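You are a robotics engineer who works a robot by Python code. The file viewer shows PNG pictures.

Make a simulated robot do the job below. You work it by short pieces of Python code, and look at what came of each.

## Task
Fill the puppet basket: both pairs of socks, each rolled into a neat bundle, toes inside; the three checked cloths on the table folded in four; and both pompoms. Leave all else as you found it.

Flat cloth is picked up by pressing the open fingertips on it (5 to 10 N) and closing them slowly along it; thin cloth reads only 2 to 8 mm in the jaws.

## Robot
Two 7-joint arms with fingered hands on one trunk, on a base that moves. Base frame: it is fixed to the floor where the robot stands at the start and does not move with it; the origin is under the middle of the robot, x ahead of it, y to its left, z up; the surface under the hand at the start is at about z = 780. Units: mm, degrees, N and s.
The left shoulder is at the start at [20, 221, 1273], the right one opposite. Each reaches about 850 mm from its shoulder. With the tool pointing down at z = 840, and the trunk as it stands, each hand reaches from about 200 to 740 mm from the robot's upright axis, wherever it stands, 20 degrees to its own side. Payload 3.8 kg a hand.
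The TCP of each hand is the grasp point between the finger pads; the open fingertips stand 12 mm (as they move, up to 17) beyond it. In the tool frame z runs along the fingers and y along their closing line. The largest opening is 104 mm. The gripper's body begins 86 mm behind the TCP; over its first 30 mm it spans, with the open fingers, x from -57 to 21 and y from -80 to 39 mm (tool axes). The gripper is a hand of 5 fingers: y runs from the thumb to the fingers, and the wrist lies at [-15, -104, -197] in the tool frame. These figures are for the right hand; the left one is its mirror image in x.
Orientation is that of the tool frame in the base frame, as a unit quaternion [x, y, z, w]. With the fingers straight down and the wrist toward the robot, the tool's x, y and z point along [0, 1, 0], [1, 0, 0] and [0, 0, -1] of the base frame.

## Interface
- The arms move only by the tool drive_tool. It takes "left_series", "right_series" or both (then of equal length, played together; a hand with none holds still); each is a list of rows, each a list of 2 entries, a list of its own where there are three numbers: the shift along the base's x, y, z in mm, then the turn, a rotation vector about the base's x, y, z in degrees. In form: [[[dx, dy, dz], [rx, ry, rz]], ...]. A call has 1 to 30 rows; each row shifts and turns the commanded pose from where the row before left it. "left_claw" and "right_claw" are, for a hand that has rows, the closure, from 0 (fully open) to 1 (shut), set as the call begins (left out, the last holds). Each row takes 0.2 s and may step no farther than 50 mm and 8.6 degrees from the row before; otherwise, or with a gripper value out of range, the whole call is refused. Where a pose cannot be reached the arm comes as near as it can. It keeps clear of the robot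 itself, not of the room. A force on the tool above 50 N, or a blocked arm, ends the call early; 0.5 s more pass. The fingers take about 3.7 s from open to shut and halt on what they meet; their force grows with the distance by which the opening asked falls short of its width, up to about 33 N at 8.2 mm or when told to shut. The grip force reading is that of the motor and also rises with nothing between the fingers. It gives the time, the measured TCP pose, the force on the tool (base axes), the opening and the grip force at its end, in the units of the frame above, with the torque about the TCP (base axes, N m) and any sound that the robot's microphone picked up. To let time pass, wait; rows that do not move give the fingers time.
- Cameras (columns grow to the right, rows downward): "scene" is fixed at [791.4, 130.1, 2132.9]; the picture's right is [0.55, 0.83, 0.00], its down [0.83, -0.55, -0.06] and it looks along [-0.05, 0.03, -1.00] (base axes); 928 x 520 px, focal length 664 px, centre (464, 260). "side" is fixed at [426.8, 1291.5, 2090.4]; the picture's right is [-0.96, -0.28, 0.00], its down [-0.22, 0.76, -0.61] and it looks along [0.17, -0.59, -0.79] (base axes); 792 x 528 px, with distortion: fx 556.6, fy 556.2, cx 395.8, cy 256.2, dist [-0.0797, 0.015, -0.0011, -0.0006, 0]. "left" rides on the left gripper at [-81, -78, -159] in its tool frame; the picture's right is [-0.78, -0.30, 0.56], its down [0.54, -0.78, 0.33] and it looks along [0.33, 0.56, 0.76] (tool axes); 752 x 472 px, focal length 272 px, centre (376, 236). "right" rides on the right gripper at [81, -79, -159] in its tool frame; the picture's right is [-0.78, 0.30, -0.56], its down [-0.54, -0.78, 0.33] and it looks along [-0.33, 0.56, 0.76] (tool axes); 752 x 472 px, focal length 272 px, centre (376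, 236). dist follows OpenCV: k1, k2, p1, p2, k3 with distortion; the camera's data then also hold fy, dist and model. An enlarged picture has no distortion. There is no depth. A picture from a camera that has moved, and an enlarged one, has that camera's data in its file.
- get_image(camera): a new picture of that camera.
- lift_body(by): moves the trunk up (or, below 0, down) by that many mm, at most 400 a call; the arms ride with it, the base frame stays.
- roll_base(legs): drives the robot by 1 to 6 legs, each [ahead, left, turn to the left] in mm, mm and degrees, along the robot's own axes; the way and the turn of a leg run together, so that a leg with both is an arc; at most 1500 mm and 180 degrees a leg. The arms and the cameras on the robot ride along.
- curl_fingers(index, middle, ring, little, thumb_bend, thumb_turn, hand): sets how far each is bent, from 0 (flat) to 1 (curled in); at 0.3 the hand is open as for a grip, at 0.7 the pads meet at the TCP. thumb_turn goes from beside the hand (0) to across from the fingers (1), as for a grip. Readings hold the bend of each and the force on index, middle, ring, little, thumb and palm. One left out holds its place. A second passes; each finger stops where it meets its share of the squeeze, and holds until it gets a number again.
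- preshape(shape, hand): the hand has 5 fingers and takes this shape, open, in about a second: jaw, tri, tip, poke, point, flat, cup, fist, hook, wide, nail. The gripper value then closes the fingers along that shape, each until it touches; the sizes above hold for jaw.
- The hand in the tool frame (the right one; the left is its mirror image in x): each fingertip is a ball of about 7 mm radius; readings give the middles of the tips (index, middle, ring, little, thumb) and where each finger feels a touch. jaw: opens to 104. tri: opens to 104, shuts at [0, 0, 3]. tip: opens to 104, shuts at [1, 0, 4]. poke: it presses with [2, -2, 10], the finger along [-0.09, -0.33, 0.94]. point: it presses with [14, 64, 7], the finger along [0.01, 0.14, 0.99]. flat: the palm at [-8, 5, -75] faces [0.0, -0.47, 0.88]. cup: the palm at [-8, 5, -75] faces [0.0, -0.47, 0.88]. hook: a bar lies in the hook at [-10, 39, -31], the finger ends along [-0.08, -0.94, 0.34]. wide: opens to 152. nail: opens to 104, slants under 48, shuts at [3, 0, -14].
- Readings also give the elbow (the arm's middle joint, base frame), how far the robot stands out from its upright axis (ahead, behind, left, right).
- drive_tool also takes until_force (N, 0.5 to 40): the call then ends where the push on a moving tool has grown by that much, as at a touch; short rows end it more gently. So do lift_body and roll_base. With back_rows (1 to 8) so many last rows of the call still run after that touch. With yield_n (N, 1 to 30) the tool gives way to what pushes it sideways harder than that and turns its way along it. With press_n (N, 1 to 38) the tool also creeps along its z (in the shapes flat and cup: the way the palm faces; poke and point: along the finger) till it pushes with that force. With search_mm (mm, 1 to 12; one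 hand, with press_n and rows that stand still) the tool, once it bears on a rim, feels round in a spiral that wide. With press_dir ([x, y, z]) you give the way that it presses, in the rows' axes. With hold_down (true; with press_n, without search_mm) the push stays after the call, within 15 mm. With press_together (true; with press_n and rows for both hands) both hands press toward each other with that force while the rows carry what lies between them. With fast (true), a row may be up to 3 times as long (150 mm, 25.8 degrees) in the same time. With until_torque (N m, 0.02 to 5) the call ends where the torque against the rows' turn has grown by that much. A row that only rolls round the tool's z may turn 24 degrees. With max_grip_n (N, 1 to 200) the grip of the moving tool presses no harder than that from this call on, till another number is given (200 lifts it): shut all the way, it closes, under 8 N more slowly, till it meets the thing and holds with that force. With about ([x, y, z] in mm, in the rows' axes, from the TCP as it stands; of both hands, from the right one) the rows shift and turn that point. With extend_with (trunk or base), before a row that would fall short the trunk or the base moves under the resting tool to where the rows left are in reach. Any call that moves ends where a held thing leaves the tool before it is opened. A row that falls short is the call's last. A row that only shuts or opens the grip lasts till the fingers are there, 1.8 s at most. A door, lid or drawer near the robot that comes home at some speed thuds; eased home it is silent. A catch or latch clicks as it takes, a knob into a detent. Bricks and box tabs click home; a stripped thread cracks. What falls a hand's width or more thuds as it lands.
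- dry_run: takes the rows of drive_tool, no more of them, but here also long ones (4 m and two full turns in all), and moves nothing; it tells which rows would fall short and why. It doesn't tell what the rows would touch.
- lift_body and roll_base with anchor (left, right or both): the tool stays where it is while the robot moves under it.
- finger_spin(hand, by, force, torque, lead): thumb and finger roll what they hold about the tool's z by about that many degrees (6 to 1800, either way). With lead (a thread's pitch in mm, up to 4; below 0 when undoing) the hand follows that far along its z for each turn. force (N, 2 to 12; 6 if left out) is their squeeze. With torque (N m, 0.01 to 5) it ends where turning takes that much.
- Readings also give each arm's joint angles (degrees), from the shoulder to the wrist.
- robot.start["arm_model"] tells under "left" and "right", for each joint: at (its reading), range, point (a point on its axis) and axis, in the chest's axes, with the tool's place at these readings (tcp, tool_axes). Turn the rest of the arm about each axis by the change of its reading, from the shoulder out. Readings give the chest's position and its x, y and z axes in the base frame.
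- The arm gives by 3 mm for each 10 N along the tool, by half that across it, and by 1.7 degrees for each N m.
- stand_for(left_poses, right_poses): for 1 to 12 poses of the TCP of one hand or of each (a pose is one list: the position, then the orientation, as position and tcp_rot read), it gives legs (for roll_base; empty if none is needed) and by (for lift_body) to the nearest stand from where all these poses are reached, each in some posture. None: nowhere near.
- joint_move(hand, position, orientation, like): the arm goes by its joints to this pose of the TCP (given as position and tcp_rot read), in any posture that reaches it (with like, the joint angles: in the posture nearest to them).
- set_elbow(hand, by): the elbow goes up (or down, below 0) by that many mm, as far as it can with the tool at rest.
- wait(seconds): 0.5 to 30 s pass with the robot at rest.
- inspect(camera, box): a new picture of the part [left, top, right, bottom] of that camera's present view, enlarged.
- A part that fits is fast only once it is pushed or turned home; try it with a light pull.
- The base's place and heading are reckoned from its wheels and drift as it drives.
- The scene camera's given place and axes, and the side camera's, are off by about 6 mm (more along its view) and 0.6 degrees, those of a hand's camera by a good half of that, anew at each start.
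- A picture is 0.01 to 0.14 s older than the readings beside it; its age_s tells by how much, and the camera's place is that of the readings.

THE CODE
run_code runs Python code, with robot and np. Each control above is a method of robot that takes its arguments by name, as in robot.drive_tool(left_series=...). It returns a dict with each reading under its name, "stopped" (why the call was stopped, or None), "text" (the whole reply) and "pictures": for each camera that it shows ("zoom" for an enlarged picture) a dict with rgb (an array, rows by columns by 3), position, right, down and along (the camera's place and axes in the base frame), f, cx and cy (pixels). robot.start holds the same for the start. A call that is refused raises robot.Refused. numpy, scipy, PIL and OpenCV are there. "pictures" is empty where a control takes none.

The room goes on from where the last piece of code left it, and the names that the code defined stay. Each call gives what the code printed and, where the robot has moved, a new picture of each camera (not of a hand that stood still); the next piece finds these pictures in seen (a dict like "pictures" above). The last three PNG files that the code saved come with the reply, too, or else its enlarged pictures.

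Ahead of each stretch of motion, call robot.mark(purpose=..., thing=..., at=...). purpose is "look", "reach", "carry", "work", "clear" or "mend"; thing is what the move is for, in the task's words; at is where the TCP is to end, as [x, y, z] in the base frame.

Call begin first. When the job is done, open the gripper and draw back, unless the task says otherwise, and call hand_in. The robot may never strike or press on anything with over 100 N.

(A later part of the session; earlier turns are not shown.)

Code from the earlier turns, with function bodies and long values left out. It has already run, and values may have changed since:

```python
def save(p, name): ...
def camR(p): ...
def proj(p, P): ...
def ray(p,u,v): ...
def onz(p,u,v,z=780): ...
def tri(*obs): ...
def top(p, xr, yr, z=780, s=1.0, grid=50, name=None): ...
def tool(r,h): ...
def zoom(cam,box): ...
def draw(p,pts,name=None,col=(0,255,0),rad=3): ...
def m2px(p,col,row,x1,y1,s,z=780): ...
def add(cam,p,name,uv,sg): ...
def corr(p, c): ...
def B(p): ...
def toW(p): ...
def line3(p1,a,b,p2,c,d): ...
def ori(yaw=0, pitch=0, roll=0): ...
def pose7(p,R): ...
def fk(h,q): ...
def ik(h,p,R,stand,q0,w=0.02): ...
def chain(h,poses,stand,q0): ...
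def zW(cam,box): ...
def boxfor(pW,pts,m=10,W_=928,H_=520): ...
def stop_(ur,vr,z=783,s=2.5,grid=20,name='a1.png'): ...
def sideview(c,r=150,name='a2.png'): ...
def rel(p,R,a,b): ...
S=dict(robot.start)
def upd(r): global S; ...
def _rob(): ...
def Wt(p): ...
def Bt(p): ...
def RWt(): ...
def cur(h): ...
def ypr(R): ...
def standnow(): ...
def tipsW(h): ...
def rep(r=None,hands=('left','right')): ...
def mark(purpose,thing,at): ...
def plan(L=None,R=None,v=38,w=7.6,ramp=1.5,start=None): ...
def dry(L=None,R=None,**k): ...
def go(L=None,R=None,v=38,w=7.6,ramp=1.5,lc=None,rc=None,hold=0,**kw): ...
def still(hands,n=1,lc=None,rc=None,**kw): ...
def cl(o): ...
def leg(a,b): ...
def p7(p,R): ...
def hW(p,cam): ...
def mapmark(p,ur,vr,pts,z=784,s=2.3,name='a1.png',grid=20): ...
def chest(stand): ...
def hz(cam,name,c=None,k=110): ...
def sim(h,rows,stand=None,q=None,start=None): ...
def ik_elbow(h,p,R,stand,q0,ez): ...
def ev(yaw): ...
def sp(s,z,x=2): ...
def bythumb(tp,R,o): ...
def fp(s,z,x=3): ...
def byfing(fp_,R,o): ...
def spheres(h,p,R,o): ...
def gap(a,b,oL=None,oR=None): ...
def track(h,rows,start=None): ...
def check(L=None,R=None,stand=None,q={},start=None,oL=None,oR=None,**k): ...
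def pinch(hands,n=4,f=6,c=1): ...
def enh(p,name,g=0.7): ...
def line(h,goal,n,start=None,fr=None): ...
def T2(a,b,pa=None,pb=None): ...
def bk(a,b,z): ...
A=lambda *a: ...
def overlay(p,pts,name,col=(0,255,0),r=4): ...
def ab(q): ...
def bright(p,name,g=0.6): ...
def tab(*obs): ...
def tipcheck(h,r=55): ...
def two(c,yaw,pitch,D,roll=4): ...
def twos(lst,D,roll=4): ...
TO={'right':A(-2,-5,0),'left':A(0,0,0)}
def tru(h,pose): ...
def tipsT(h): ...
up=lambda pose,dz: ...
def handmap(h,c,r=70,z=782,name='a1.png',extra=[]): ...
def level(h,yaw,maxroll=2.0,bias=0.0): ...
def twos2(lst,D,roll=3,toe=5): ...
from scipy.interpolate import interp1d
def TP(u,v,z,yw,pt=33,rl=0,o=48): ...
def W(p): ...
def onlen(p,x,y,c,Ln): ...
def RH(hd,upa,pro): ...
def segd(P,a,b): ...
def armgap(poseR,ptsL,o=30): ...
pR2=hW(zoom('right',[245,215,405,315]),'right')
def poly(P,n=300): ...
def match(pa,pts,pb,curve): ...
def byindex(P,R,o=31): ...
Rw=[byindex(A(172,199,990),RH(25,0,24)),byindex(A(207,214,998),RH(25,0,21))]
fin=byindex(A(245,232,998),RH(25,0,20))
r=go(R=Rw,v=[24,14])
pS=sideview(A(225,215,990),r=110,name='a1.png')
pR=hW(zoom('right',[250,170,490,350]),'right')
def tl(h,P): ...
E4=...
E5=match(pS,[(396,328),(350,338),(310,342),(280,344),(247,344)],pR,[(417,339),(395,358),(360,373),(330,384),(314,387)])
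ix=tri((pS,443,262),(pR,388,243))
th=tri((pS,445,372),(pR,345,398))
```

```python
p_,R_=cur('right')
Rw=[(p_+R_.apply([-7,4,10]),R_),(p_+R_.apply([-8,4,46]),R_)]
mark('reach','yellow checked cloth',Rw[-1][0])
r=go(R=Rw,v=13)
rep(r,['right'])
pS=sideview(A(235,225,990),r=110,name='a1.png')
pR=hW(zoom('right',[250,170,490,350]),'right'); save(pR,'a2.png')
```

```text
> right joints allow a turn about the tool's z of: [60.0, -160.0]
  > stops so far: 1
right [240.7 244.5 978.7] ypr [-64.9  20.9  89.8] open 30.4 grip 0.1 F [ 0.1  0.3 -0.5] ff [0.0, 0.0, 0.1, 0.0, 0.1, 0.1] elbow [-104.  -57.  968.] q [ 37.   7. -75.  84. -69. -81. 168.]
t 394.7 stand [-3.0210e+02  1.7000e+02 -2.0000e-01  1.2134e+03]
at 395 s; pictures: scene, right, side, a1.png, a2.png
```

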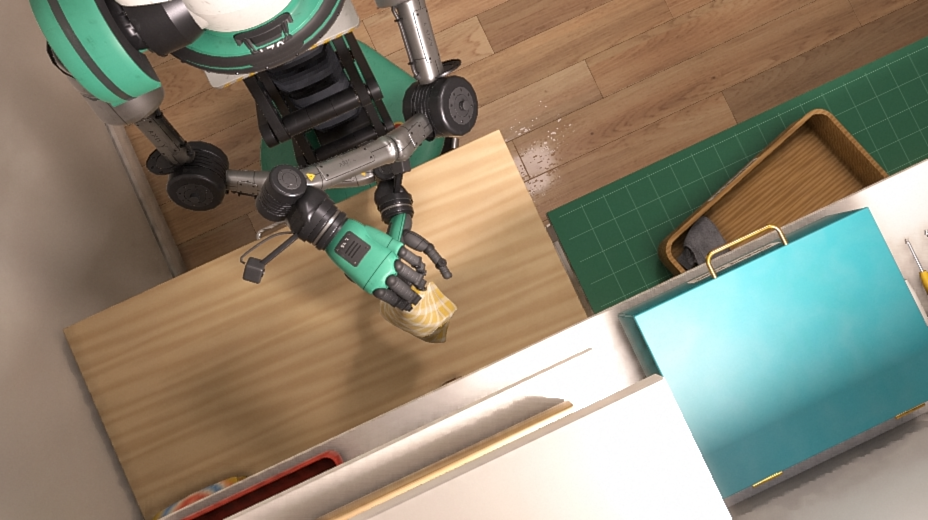

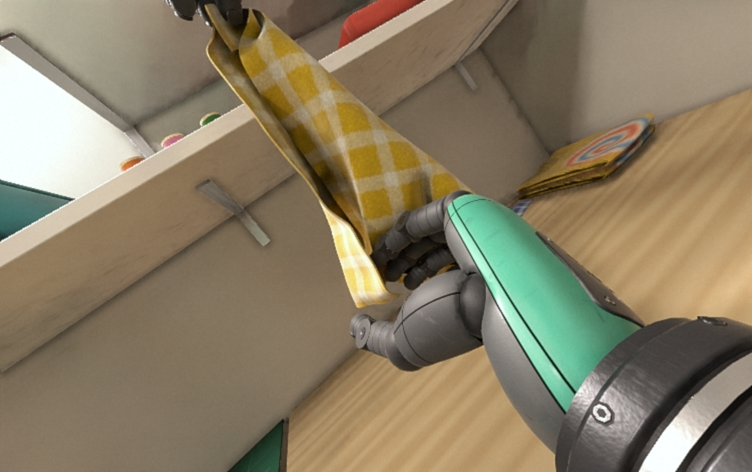

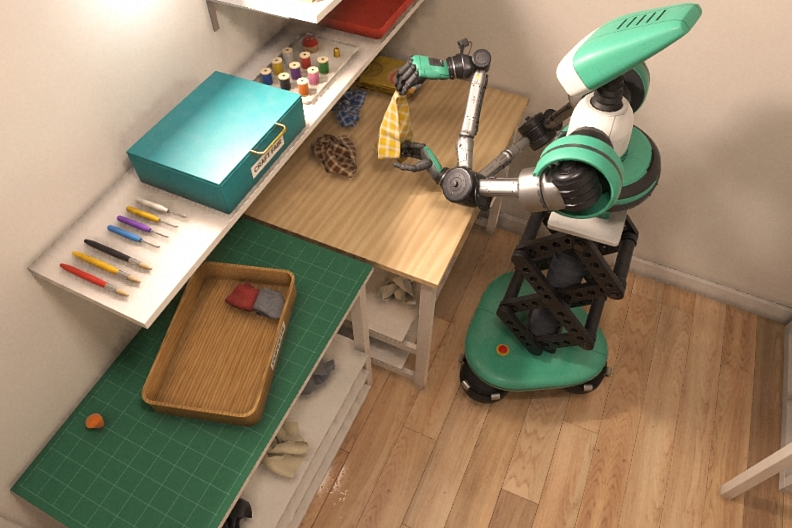

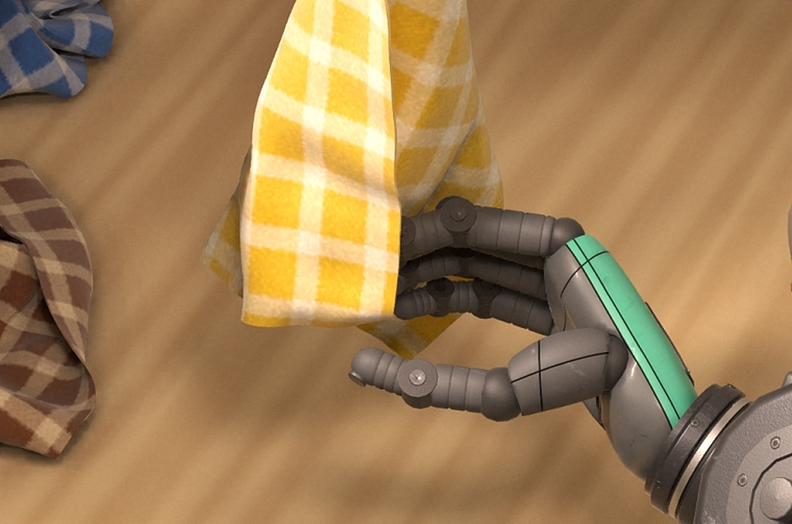

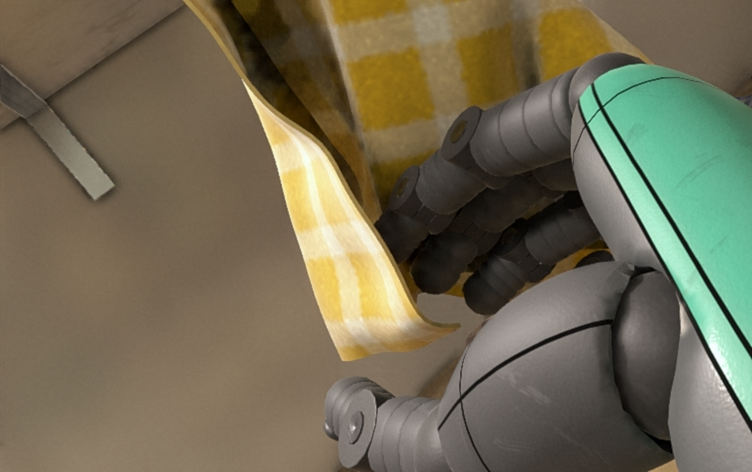

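```python
E4=match(pR,[(459,327),(425,318),(400,270),(372,220)],pS,[(395,318),(399,280),(401,225),(396,180),(392,100)])
print(tl('right',E4))
p_,R_=cur('right')
r=go(R=[(p_+R_.apply([0,1,13]),R_)],v=10)
r=still(['right'],3,rc=1)
rep(r,['right'])
pS=sideview(A(240,230,990),r=110,name='a1.png')
pR=hW(zoom('right',[250,170,490,350]),'right'); save(pR,'a2.png')
```

```text
(459, 327) [395. 318.] (array([234.9, 232. , 965. ]), [2.6, 2.6])
(425, 318) [395. 318.] (array([231.9, 238.7, 973.1]), [1.5, 1.5])
(400, 270) [397. 297.] (array([231.4, 237.1, 985.6]), [0.1, 0.1])
(372, 220) [399. 267.] (array([231.6, 234.8, 999.9]), [0.0, 0.0])
[[-16.    3.4 -10.5]
 [ -5.8  -0.6 -10.4]
 [  5.4   5.  -11.6]
 [ 18.   12.2 -12.5]]
  > right joints allow a turn about the tool's z of: [50.0, -170.0]
  > stops so far: 1
right [252.6 249.1 979.3] ypr [-64.9  21.   89.7] open 0.0 grip 32.8 F [-0.1 -0.1 -0.2] ff [0.0, 0.1, 0.0, 0.0, 0.0, 0.0] elbow [-99. -49. 972.] q [ 38.   5. -74.  81. -69. -80. 168.]
t 398.6 stand [-3.0210e+02  1.7000e+02 -2.0000e-01  1.2134e+03]
at 399 s; pictures: scene, right, side, a1.png, a2.png
```

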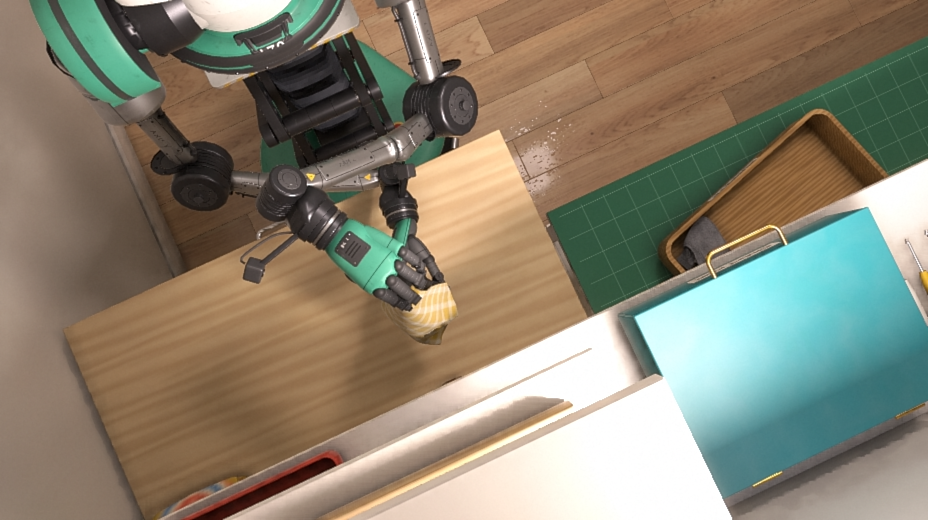

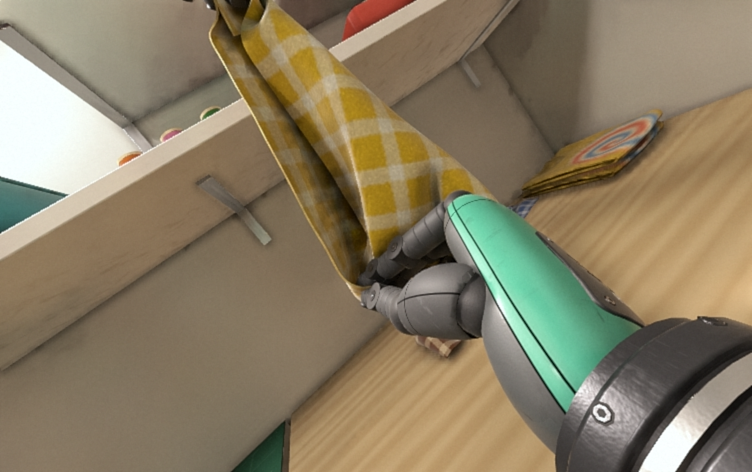

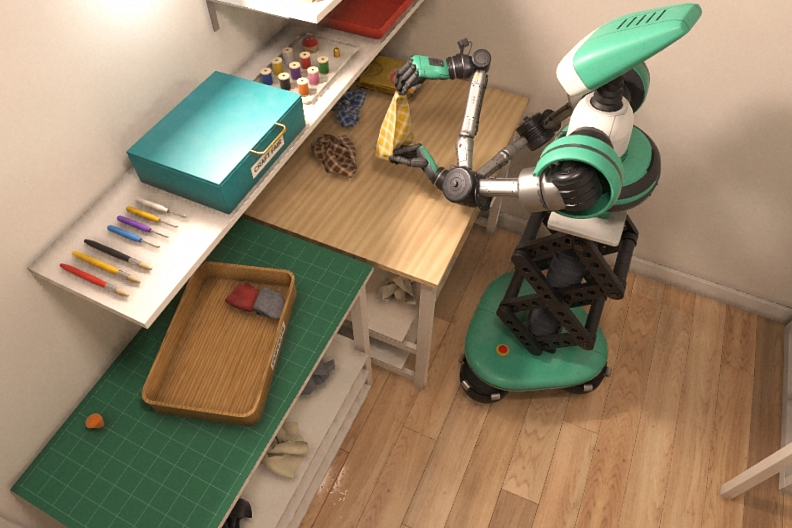

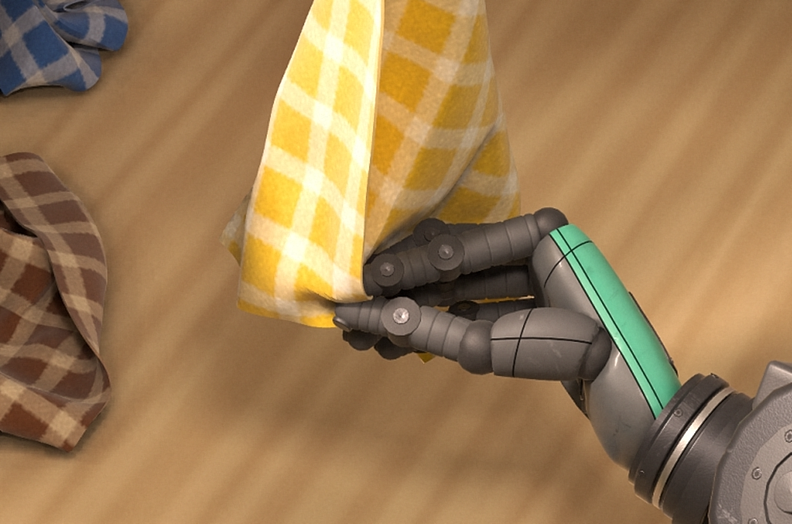

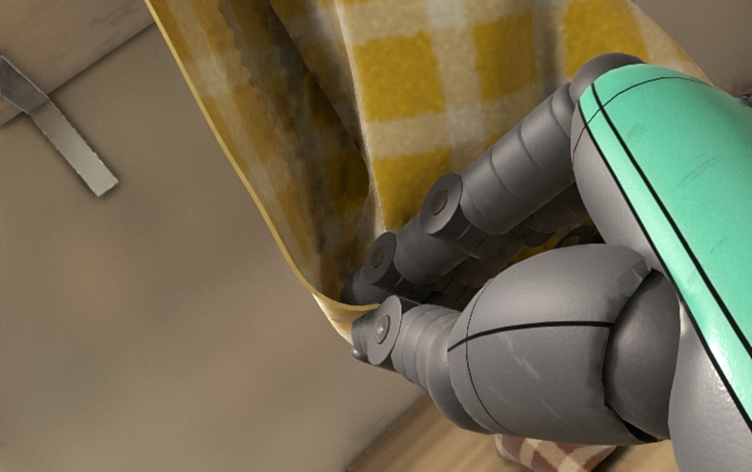

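```python
def fullgap(L,R,v=30,**k):
    rows=plan(L,R,v=v,**k); st=standnow(); out=[]
    tr={h:track(h,rows[h],cur(h)) for h in rows}
    qL=np.array(S['left_joint angles'],float); qR=np.array(S['right_joint angles'],float)
    for a_,b_ in zip(tr['left'],tr['right']):
        qL,_,_,pL_=ik('left',*a_,st,qL); qR,_,_,pR_=ik('right',*b_,st,qR)
        Pp,rr=spheres('left',*a_,0)
        g2=(segd(Pp,pR_[3],pR_[5])-rr-40).min()
        out.append((np.linalg.norm(a_[0]-b_[0]),armgap(b_,pL_,0),g2,gap(a_,b_,0,0)))
    return np.array(out).round().T
Lw=[(A(285,235,1175),ori(28,40,-2)),(A(290,280,1145),ori(22,36,-2)),(A(255,305,1105),ori(15,30,-2)),(A(215,305,1075),ori(8,26,-2))]
Rw=[(A(205,235,992),RH(35,-8,26)),(A(185,165,1020),ori(-28,28,55)),(A(200,115,1058),ori(0,27,22)),(A(215,102,1083),ori(20,26,3))]
print(check(L=Lw,R=Rw,v=30)); print(fullgap(Lw,Rw))
```

```text
left 14 rows err 0.0 0.0 elbow v min 373.0 z min 990.0 wrist v min 123.0 z min 1206.0 cam z min 1186.0   
   q min [  35.    1.  -50.  103.  -34. -110.   43.] max [ 62.  26. -30. 131.  -2. -94.  53.] end [ 35.  26. -30. 131.  -2. -94.  43.]
right 14 rows err 0.0 0.0 elbow v min -280.0 z min 969.0 wrist v min 17.0 z min 934.0 cam z min 1031.0   
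   q min [ 37.   8. -77.  86. -68. -79.  62.] max [ 80.  57. -72. 134.  35. -57. 165.] end [ 80.  56. -74. 127.  35. -57.  62.]
hand gap 46
True
[[211. 203. 196. 192. 195. 199. 201. 203. 204. 204. 202. 201. 202. 203.]
 [ 41.  39.  46.  56.  70.  80.  85.  88.  89.  90.  94. 104. 114. 118.]
 [235. 231. 210. 186. 173. 165. 162. 162. 155. 142. 133. 131. 133. 134.]
 [162. 155. 140. 112.  92.  80.  75.  73.  73.  66.  54.  48.  46.  46.]]
at 399 s; pictures: none, as the robot has not moved
```

```python
mark('carry','yellow checked cloth',Rw[-1][0])
r=go(L=Lw,R=Rw,v=24,w=6.5)
rep(r)
pS=sideview(A(215,200,960),r=200,name='a1.png')
ps=stop_((100,350),(30,380),z=900,s=2.6,name='a3.png')
```

```text
> left joints allow a turn about the tool's z of: [250.0, -70.0]
  > right joints allow a turn about the tool's z of: [120.0, -210.0]
  > stops so far: 1
left [ 215.   304.6 1075.4] ypr [ 8.2 26.  -2.3] open 0.0 grip 32.6 F [-0.7 -2.8 -0.6] ff [0.1, 0.0, 0.0, 0.0, 0.0, 0.0] elbow [-111.  503.  990.] q [ 35.  26. -30. 130.  -2. -93.  43.]
right [ 215.6  102.2 1083.8] ypr [20.1 26.1  3. ] open 0.0 grip 33.3 F [-0.2  2.1 -0.3] ff [0.0, 0.0, 0.0, 0.0, 0.1, 0.1] elbow [ -87. -278. 1170.] q [ 79.  56. -73. 127.  35. -57.  62.]
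t 402.5 stand [-3.0210e+02  1.7000e+02 -2.0000e-01  1.2134e+03]
at 403 s; pictures: scene, right, left, side, a1.png, a3.png
```

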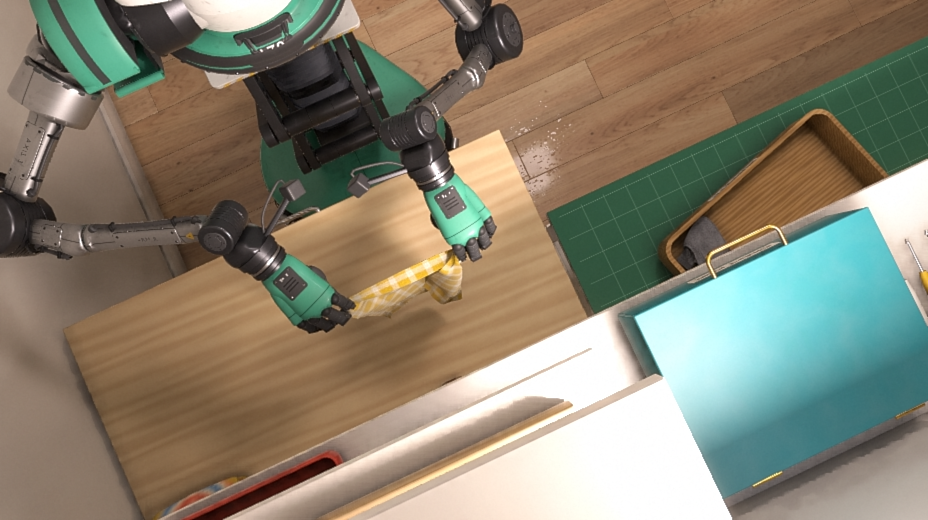

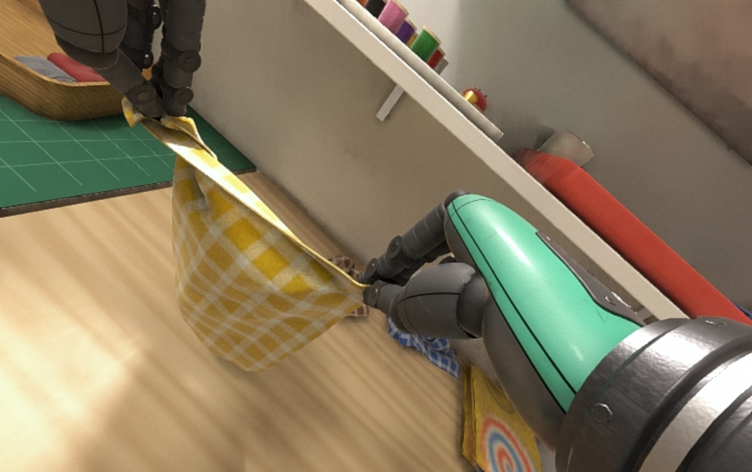

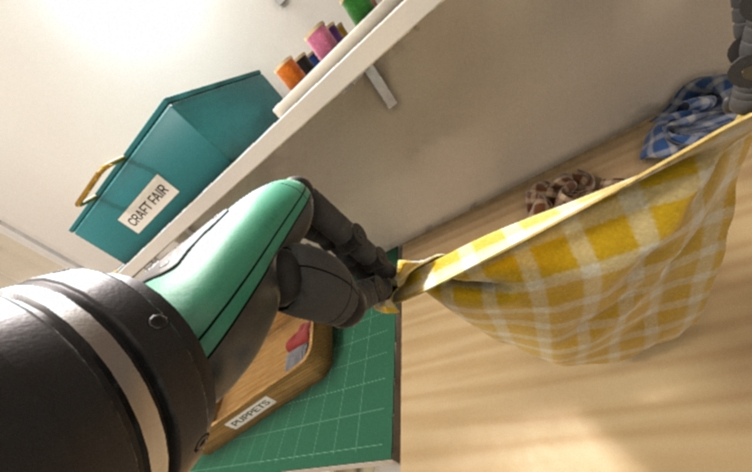

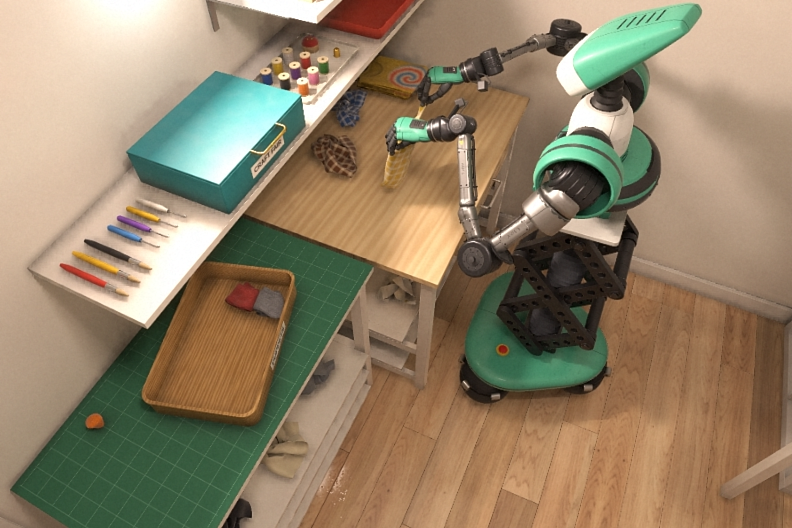

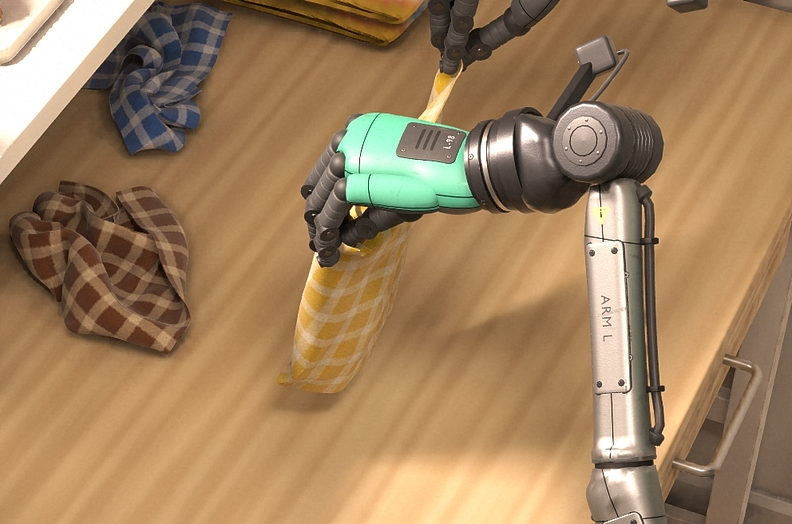

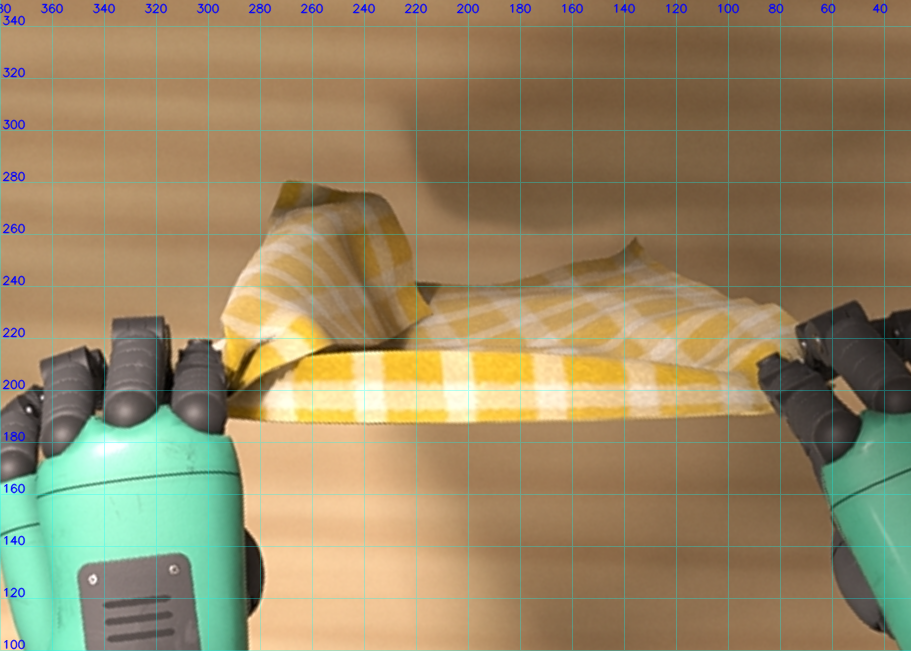

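```python
pL0,RL0=cur('left')
for tgt in [(90,-25,0),(110,-35,0),(110,-20,-30),(130,-30,-20),(120,-45,0),(100,-10,-45)]:
    Rt=ori(*tgt); 
    Lw=[(A(215,300,1065),Rt)]
    rows=plan(Lw,None)['left']; o_=sim('left',rows)
    print(tgt,'y',Rt.apply([0,1,0]).round(2),'z',Rt.apply([0,0,1]).round(2),'wrist',Rt.apply([15,-104,-197]).round(),'cam',Rt.apply([-81,-79,-159]).round(),'err',o_[:,7].max().round(1),o_[:,8].max().round(1),o_[-1,:7].round(),'elbow',o_[-1,9:12].round(),'gap',min(round(gap(a_,cur('right'),0,0)) for a_ in track('left',rows,cur('left'))))
    print('   ',robot.dry_run(left_series=rows)['text'][:300].split('\n')[0])
```

```text
(90, -25, 0) y [ 0.    0.91 -0.42] z [-0.   -0.42 -0.91] wrist [-15. -11. 222.] cam [ 81.  -4. 177.] err 41.9 24.9 [  37.  -21.   -4.  108.  -39. -113.   74.] elbow [-98. 284. 995.] gap 45
    every row is in reach
(110, -35, 0) y [-0.28  0.77 -0.57] z [ 0.2  -0.54 -0.82] wrist [-24.  21. 221.] cam [ 67.  53. 176.] err 42.8 27.2 [  32.  -21.   -2.  114.  -28. -113.   99.] elbow [-114.  285.  983.] gap 45
    every row is in reach
(110, -20, -30) y [-0.32  0.88 -0.34] z [ 0.57 -0.11 -0.81] wrist [-90. -78. 189.] cam [ -4. -16. 194.] err 15.9 11.2 [  30.  -21.  -17.  112.  -53. -113.  110.] elbow [-126.  278.  978.] gap 30
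    left hand would fall short: row 14, 15 (row 14: joint 6, 7 at its end (1 is at the shoulder); short by 1.0 mm and 7.0 degrees; another posture of the arm reaches the last pose; with extend_with the robot looks for a place from which the rows are in reach)
(130, -30, -20) y [-0.56  0.66 -0.5 ] z [ 0.56 -0.14 -0.81] wrist [-62. -52. 208.] cam [  4.  29. 193.] err 28.3 20.0 [  29.  -21.  -13.  114.  -44. -113.  129.] elbow [-129.  280.  976.] gap 36
    left hand would fall short: row 14, 15, 16, 17, 18 (row 14: joint 6, 7 at its end (1 is at the shoulder); short by 2.0 mm and 4.0 degrees; another posture of the arm reaches the last pose; with extend_with the robot looks for a place from which the rows are in reach)
(120, -45, 0) y [-0.35  0.61 -0.71] z [ 0.35 -0.61 -0.71] wrist [-46.  49. 213.] cam [ 42.  89. 168.] err 36.9 24.4 [  30.  -21.    1.  118.  -17. -113.  114.] elbow [-124.  286.  976.] gap 46
    every row is in reach
(100, -10, -45) y [-0.17  0.97 -0.17] z [ 0.72  0.   -0.7 ] wrist [-134. -105.  145.] cam [-46. -57. 181.] err 0.0 0.0 [  30.  -18.  -24.  112.  -60. -113.  109.] elbow [-127.  289.  973.] gap -1
    every row is in reach
at 404 s; pictures: scene, side
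```

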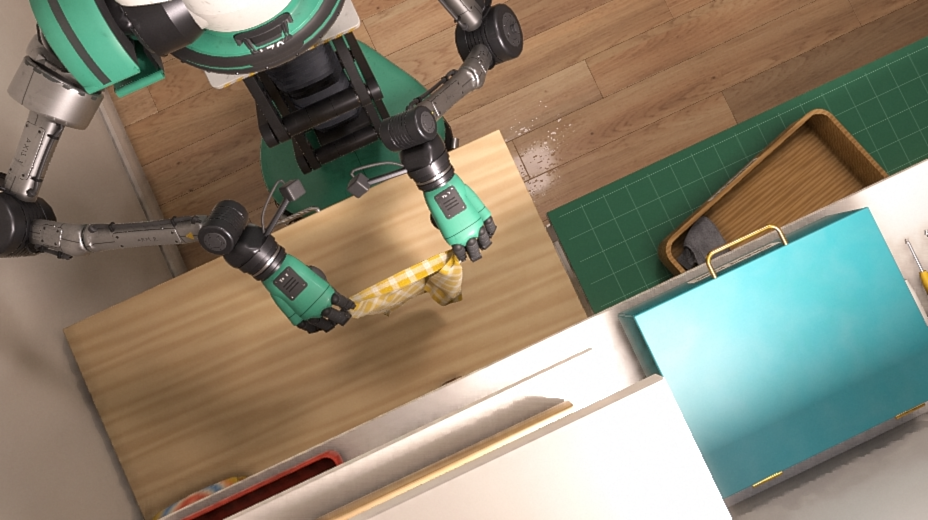

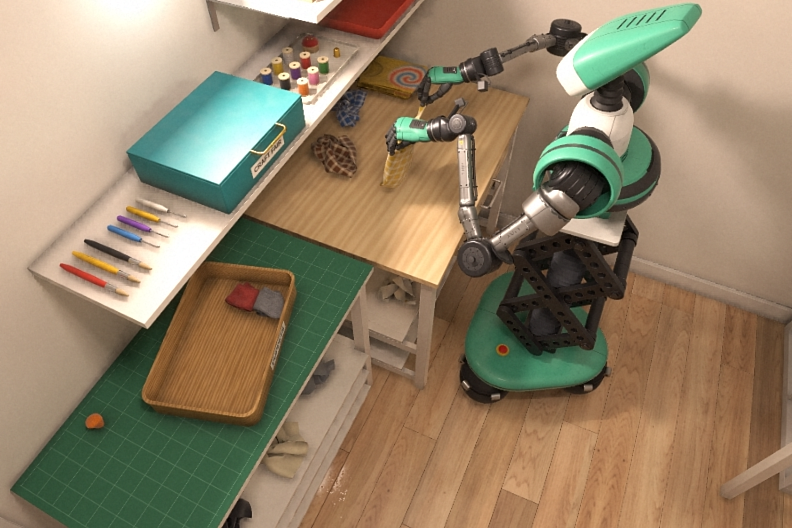

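```python
Lw=[(A(215,298,1068),ori(122,-45,0))]
dry(L=Lw)
mark('work','yellow checked cloth',Lw[-1][0])
r=go(L=Lw)
rep(r)
pS=sideview(A(215,200,960),r=200,name='a1.png')
ps=stop_((100,350),(30,380),z=900,s=2.6,name='a3.png')
```

```text
dry 19 rows: every row is in reach
left fingertips at the last pose, as now bent (base frame): [[748.0, 172.0, 1064.0], [733.0, 165.0, 1064.0], [717.0, 158.0, 1069.0], [698.0, 162.0, 1076.0], [743.0, 163.0, 1072.0]]
  > left joints allow a turn about the tool's z of: [150.0, -40.0]
  > stops so far: 1
left [ 215.   298.1 1068.4] ypr [ 1.218e+02 -4.500e+01 -1.000e-01] open 0.0 grip 33.1 F [-0.4 -1.1 -1.1] ff [0.1, 0.1, 0.0, 0.1, 0.1, 0.1] elbow [ -63.  581. 1297.] q [ 120.   46. -110.  100.  108.  -78.  172.]
right [ 215.5  102.1 1083.8] ypr [20.1 26.1  3. ] open 0.0 grip 32.5 F [ 0.   0.4 -0.2] ff [0.0, 0.1, 0.1, 0.1, 0.0, 0.0] elbow [ -87. -277. 1167.] q [ 79.  56. -72. 127.  35. -58.  62.]
t 410.9 stand [-3.0210e+02  1.7000e+02 -2.0000e-01  1.2124e+03]
at 411 s; pictures: scene, left, side, a1.png, a3.png
```

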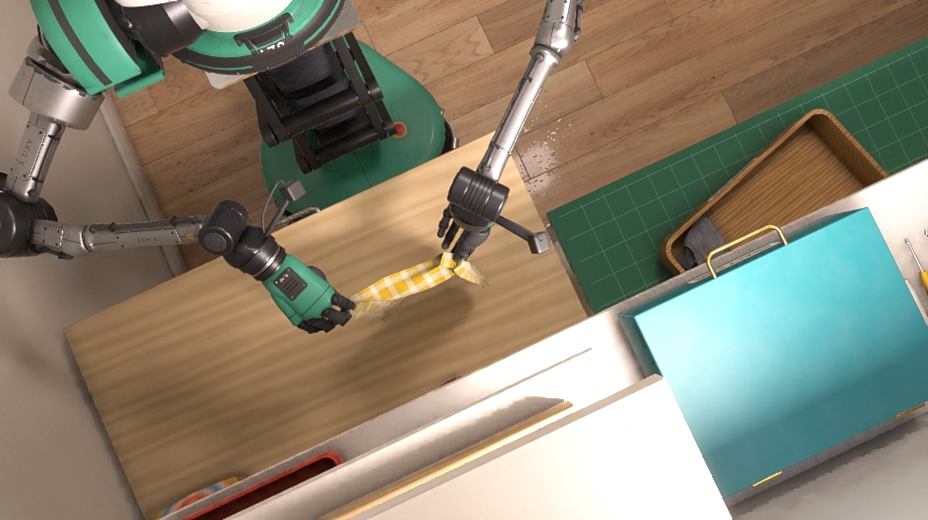

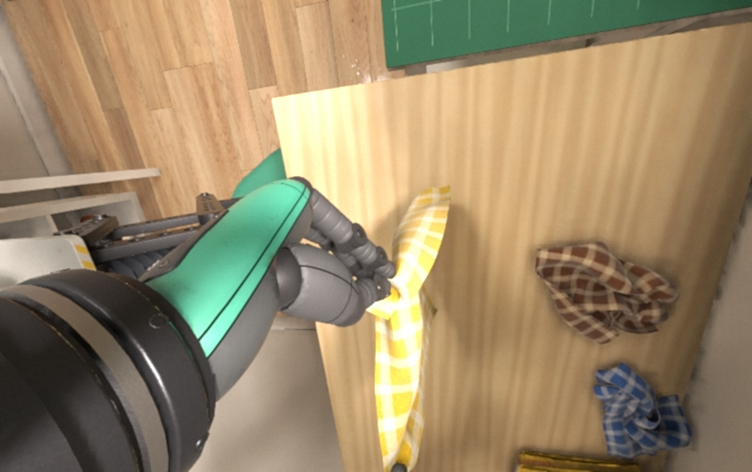

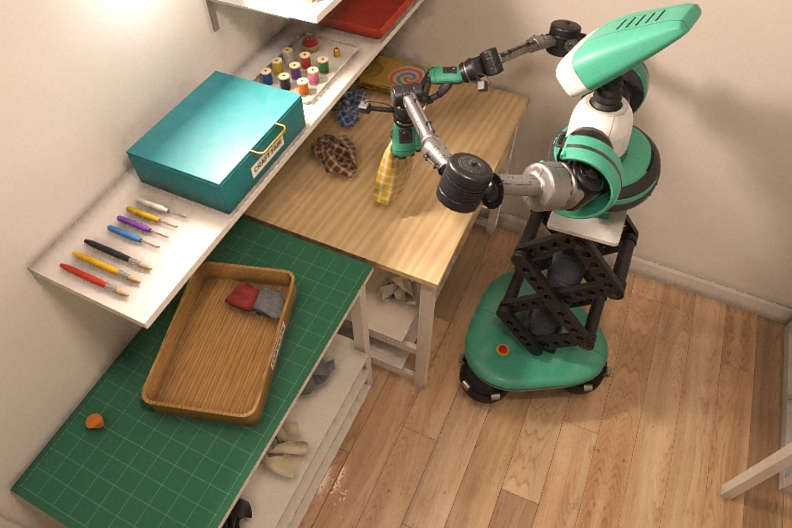

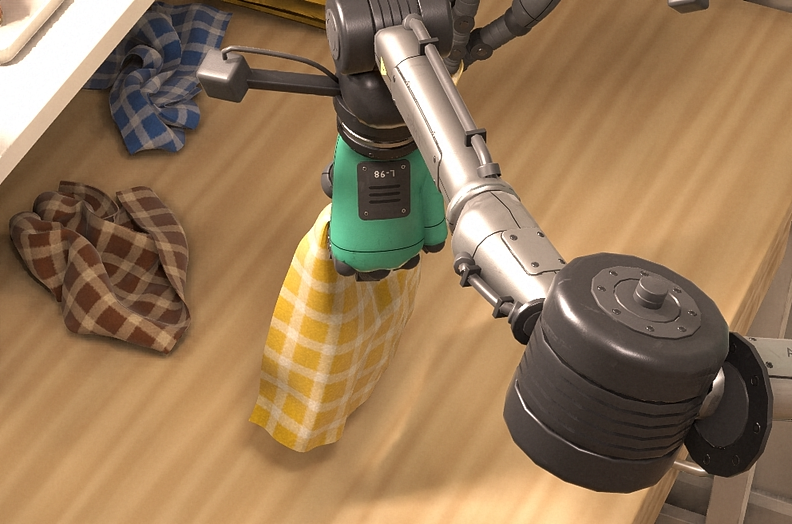

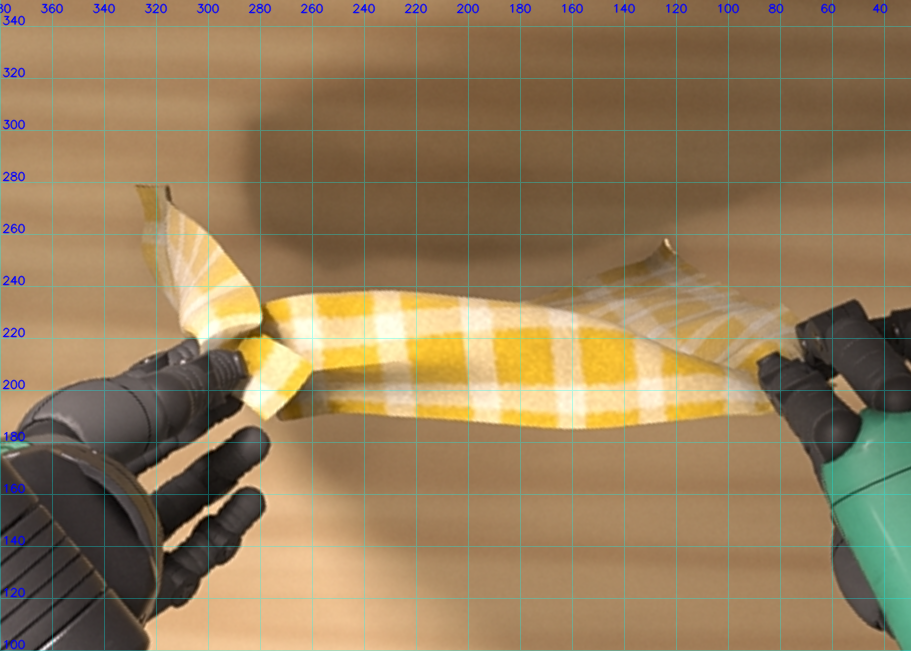

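```python
pR=hW(zoom('right',[60,60,460,420]),'right'); save(pR,'a1.png')
pL=hW(zoom('left',[300,160,540,472]),'left'); save(pL,'a2.png')
print('C2',tri((pS,250,419),(ps,*proj(ps,A(279,327,900)))))
```

```text
C2 (array([279.7, 328.1, 884.8]), [0.8, 0.8])
at 414 s; pictures: a1.png, a2.png
```

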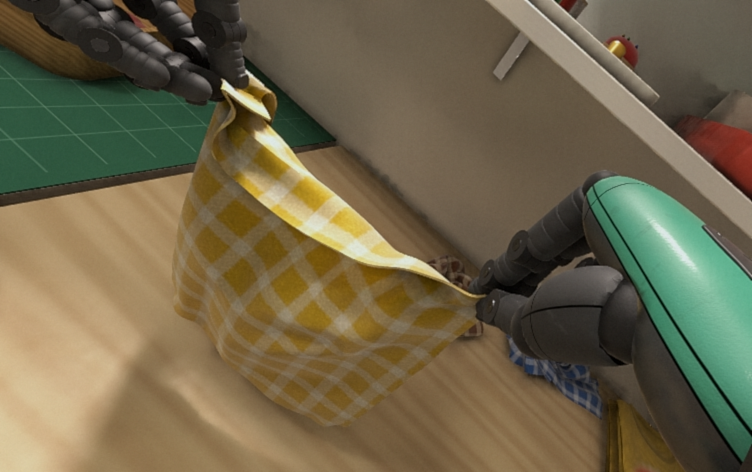

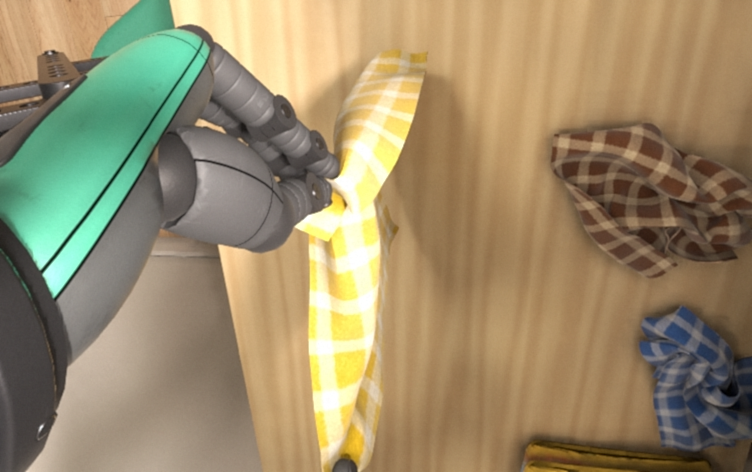

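```python
print('C3',tri((pR,345,427),(ps,*proj(ps,A(257,124,900)))), tri((pL,398,228),(ps,*proj(ps,A(257,124,900)))), tri((pL,398,228),(pR,345,427)))
print('C2',tri((pS,250,419),(pL,428,53)),tri((pL,428,53),(ps,*proj(ps,A(279,327,900)))))
print('curl',tri((pS,303,452),(pR,176,314)),tri((pS,303,452),(pL,385,52)))
print('next',tri((pS,340,437),(pR,218,358)))
pS2=sideview(A(235,290,900),r=110,name='a1.png')
pR2=hW(zoom('right',[120,70,260,190]),'right'); save(pR2,'a2.png')
pL2=hW(zoom('left',[340,240,460,340]),'left'); save(pL2,'a3.png')
```

```text
C3 (array([256.8, 108.9, 823.1]), [5.9, 5.9]) (array([254. , 115.3, 828.1]), [2.1, 2.1]) (array([255.2, 105.9, 820.3]), [4.8, 4.8])
C2 (array([283.3, 321.9, 877.5]), [0.5, 0.5]) (array([279.6, 327. , 908.1]), [0.8, 0.8])
curl (array([244.4, 290.5, 818.3]), [10.9, 10.9]) (array([243.6, 319.5, 855. ]), [3.1, 3.1])
next (array([243. , 239.2, 794.3]), [2.3, 2.3])
at 414 s; pictures: a1.png, a2.png, a3.png
```

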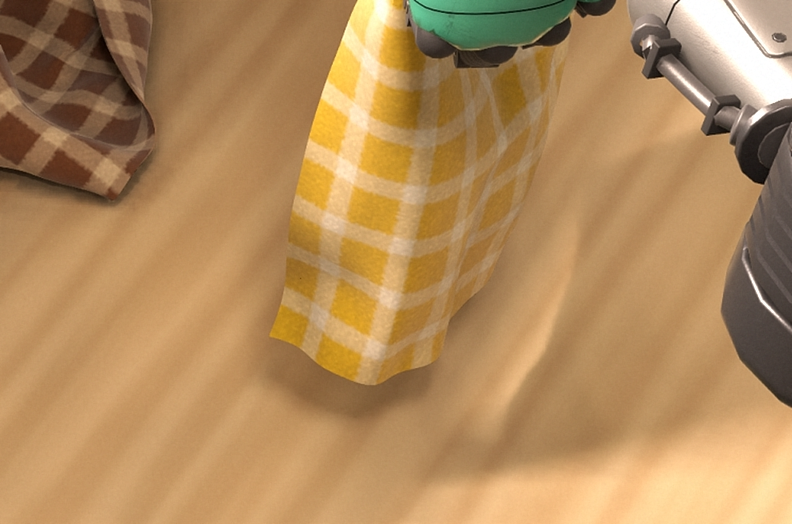

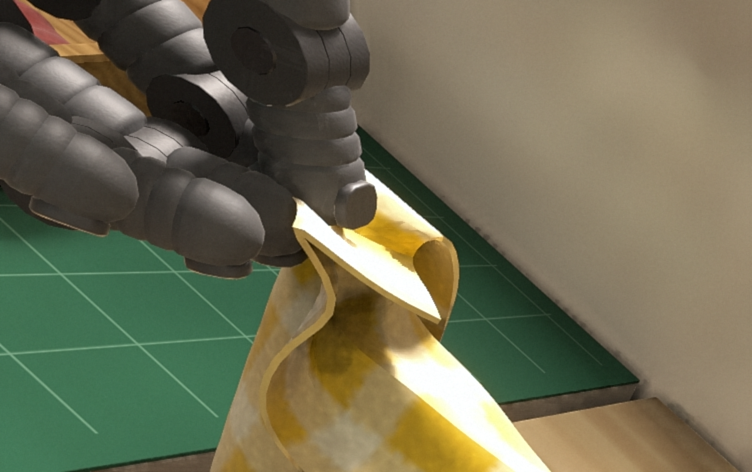

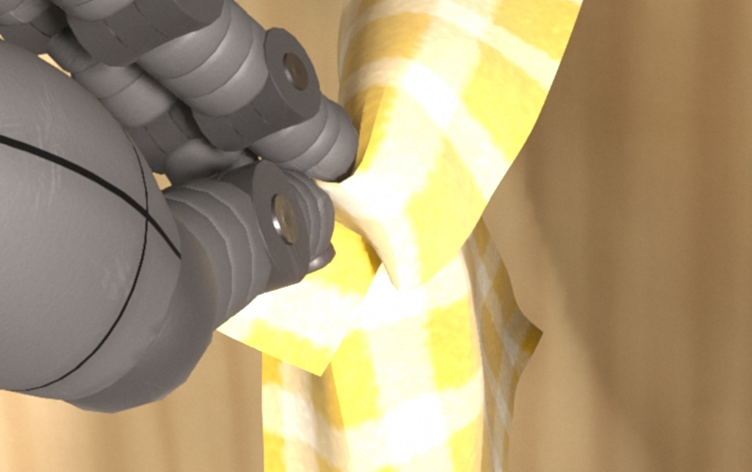

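```python
RLt=cur('left')[1]
path=[(255,1075,26),(272,1048,26),(256,1020,26),(212,972,26),(150,906,26),(88,842,26),(42,806,28)]
Rw=[(A(u_,100,z_),ori(20,pt,3)) for u_,z_,pt in path]
Lw=[(A(u_+du,312,max(z_-14,812)),RLt) for (u_,z_,pt),du in zip(path,(0,0,0,2,6,10,14))]
print(check(L=Lw,R=Rw,v=24)); dry(L=Lw,R=Rw,v=24)
```

```text
left 19 rows err 12.7 12.7 elbow v min 553.0 z min 1242.0 wrist v min 350.0 z min 1022.0 cam z min 980.0   
   q min [ 112.   37. -145.   87.   93.  -75.  163.] max [ 129.   52. -116.  119.  114.  -38.  170.] end [ 112.   52. -145.  119.   93.  -38.  170.]
right 19 rows err 0.0 0.0 elbow v min -287.0 z min 1052.0 wrist v min 13.0 z min 930.0 cam z min 913.0   
   q min [ 32.  51. -90. 115. -43. -57.  58.] max [ 79.  59. -73. 131.  36. -49.  97.] end [ 32.  59. -90. 129. -43. -54.  97.]
hand gap 163
True
dry 19 rows: left hand would fall short: row 11, 12, 13, 14, 15, 16, 17, 18 (row 11: joint 3, 7 at its end (1 is at the shoulder); short by 9.0 mm and 0.0 degrees; another posture of the arm reaches the last pose; with extend_with the robot looks for a place from which the rows are in reach)
left fingertips at the last pose, as now bent (base frame): [[593.0, 209.0, 807.0], [578.0, 202.0, 808.0], [561.0, 196.0, 813.0], [543.0, 199.0, 819.0], [587.0, 202.0, 814.0]]
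right fingertips at the last pose, as now bent (base frame): [[546.0, 8.0, 804.0], [549.0, -9.0, 803.0], [547.0, -28.0, 805.0], [547.0, -44.0, 8
at 414 s; pictures: scene, side
```

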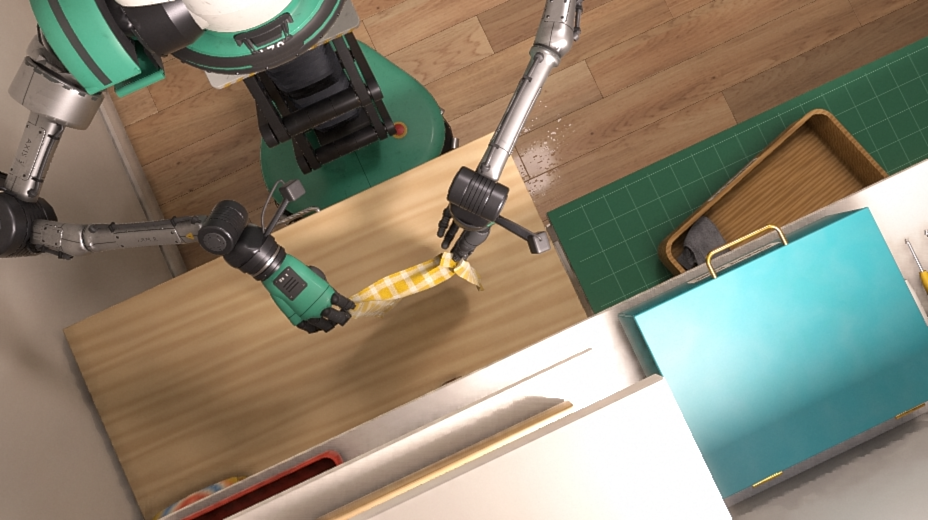

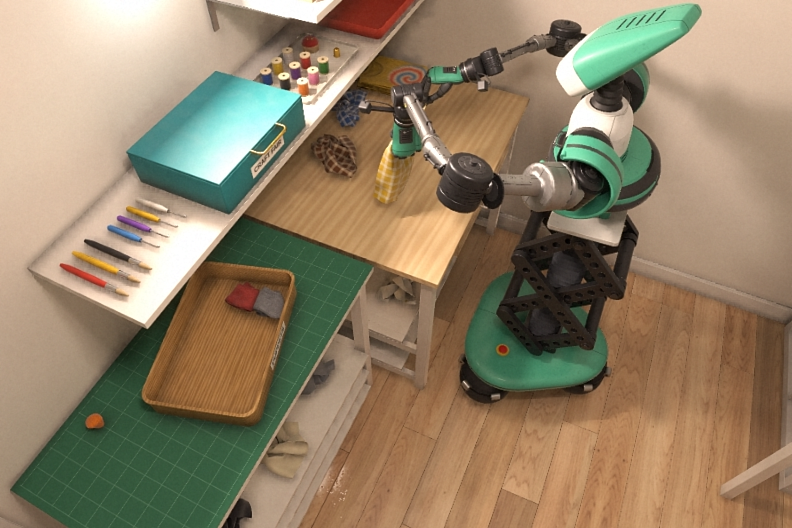

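```python
for ys in [(122,122,120,114,106,98,92),(122,120,116,108,98,88,80)]:
    Lw=[(A(u_+du,312,max(z_-14,812)),ori(y_,-45,0)) for (u_,z_,pt),du,y_ in zip(path,(0,0,0,2,6,10,14),ys)]
    r=robot.dry_run(**{h+'_series':x_ for h,x_ in plan(Lw,Rw,v=24).items()}); print(r['text'][:260].split('\n')[0])
```

```text
every row is in reach
every row is in reach
at 414 s; pictures: scene, side
```

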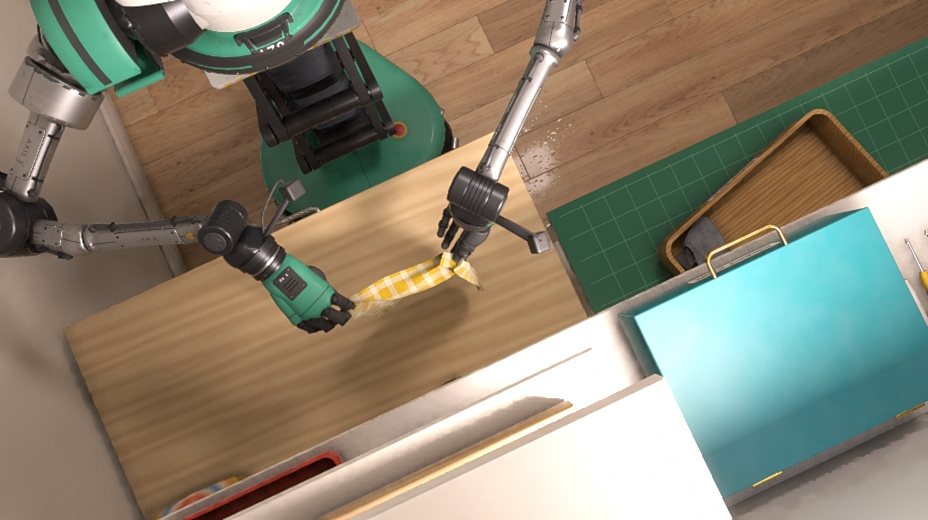

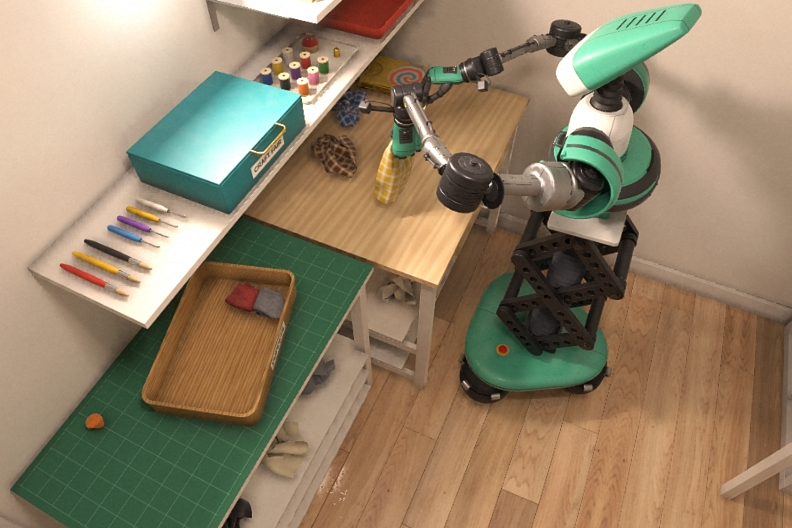

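```python
ys=(122,122,120,114,106,98,92)
Lw=[(A(u_+du,312,max(z_-14,812)),ori(y_,-45,0)) for (u_,z_,pt),du,y_ in zip(path,(0,0,0,2,6,10,14),ys)]
mark('work','yellow checked cloth',Rw[4][0])
r=go(L=Lw[:5],R=Rw[:5],v=[22,16,16,24,24])
rep(r)
pS=sideview(A(215,200,830),r=200,name='a1.png')
ps=stop_((20,380),(30,400),s=2.6,name='a3.png')
```

```text
> left joints allow a turn about the tool's z of: [110.0, -70.0]
  > right joints allow a turn about the tool's z of: [110.0, -70.0]
  > stops so far: 1
left [155.  311.6 891.7] ypr [ 1.06e+02 -4.50e+01  1.00e-01] open 0.0 grip 33.2 F [ 0.2 -0.5 -0.7] ff [0.0, 0.0, 0.0, 0.0, 0.0, 0.1] elbow [ -69.  605. 1236.] q [ 106.   52. -121.  110.   92.  -59.  161.]
right [150.3 100.1 905.7] ypr [20.1 26.1  3. ] open 0.0 grip 32.7 F [ 0.   0.4 -0.2] ff [0.0, 0.0, 0.0, 0.1, 0.0, 0.0] elbow [-137. -284. 1093.] q [ 51.  58. -80. 129.  -6. -50.  79.]
t 416.8 stand [-3.0210e+02  1.7000e+02 -2.0000e-01  1.2151e+03]
at 417 s; pictures: scene, right, left, side, a1.png, a3.png
```

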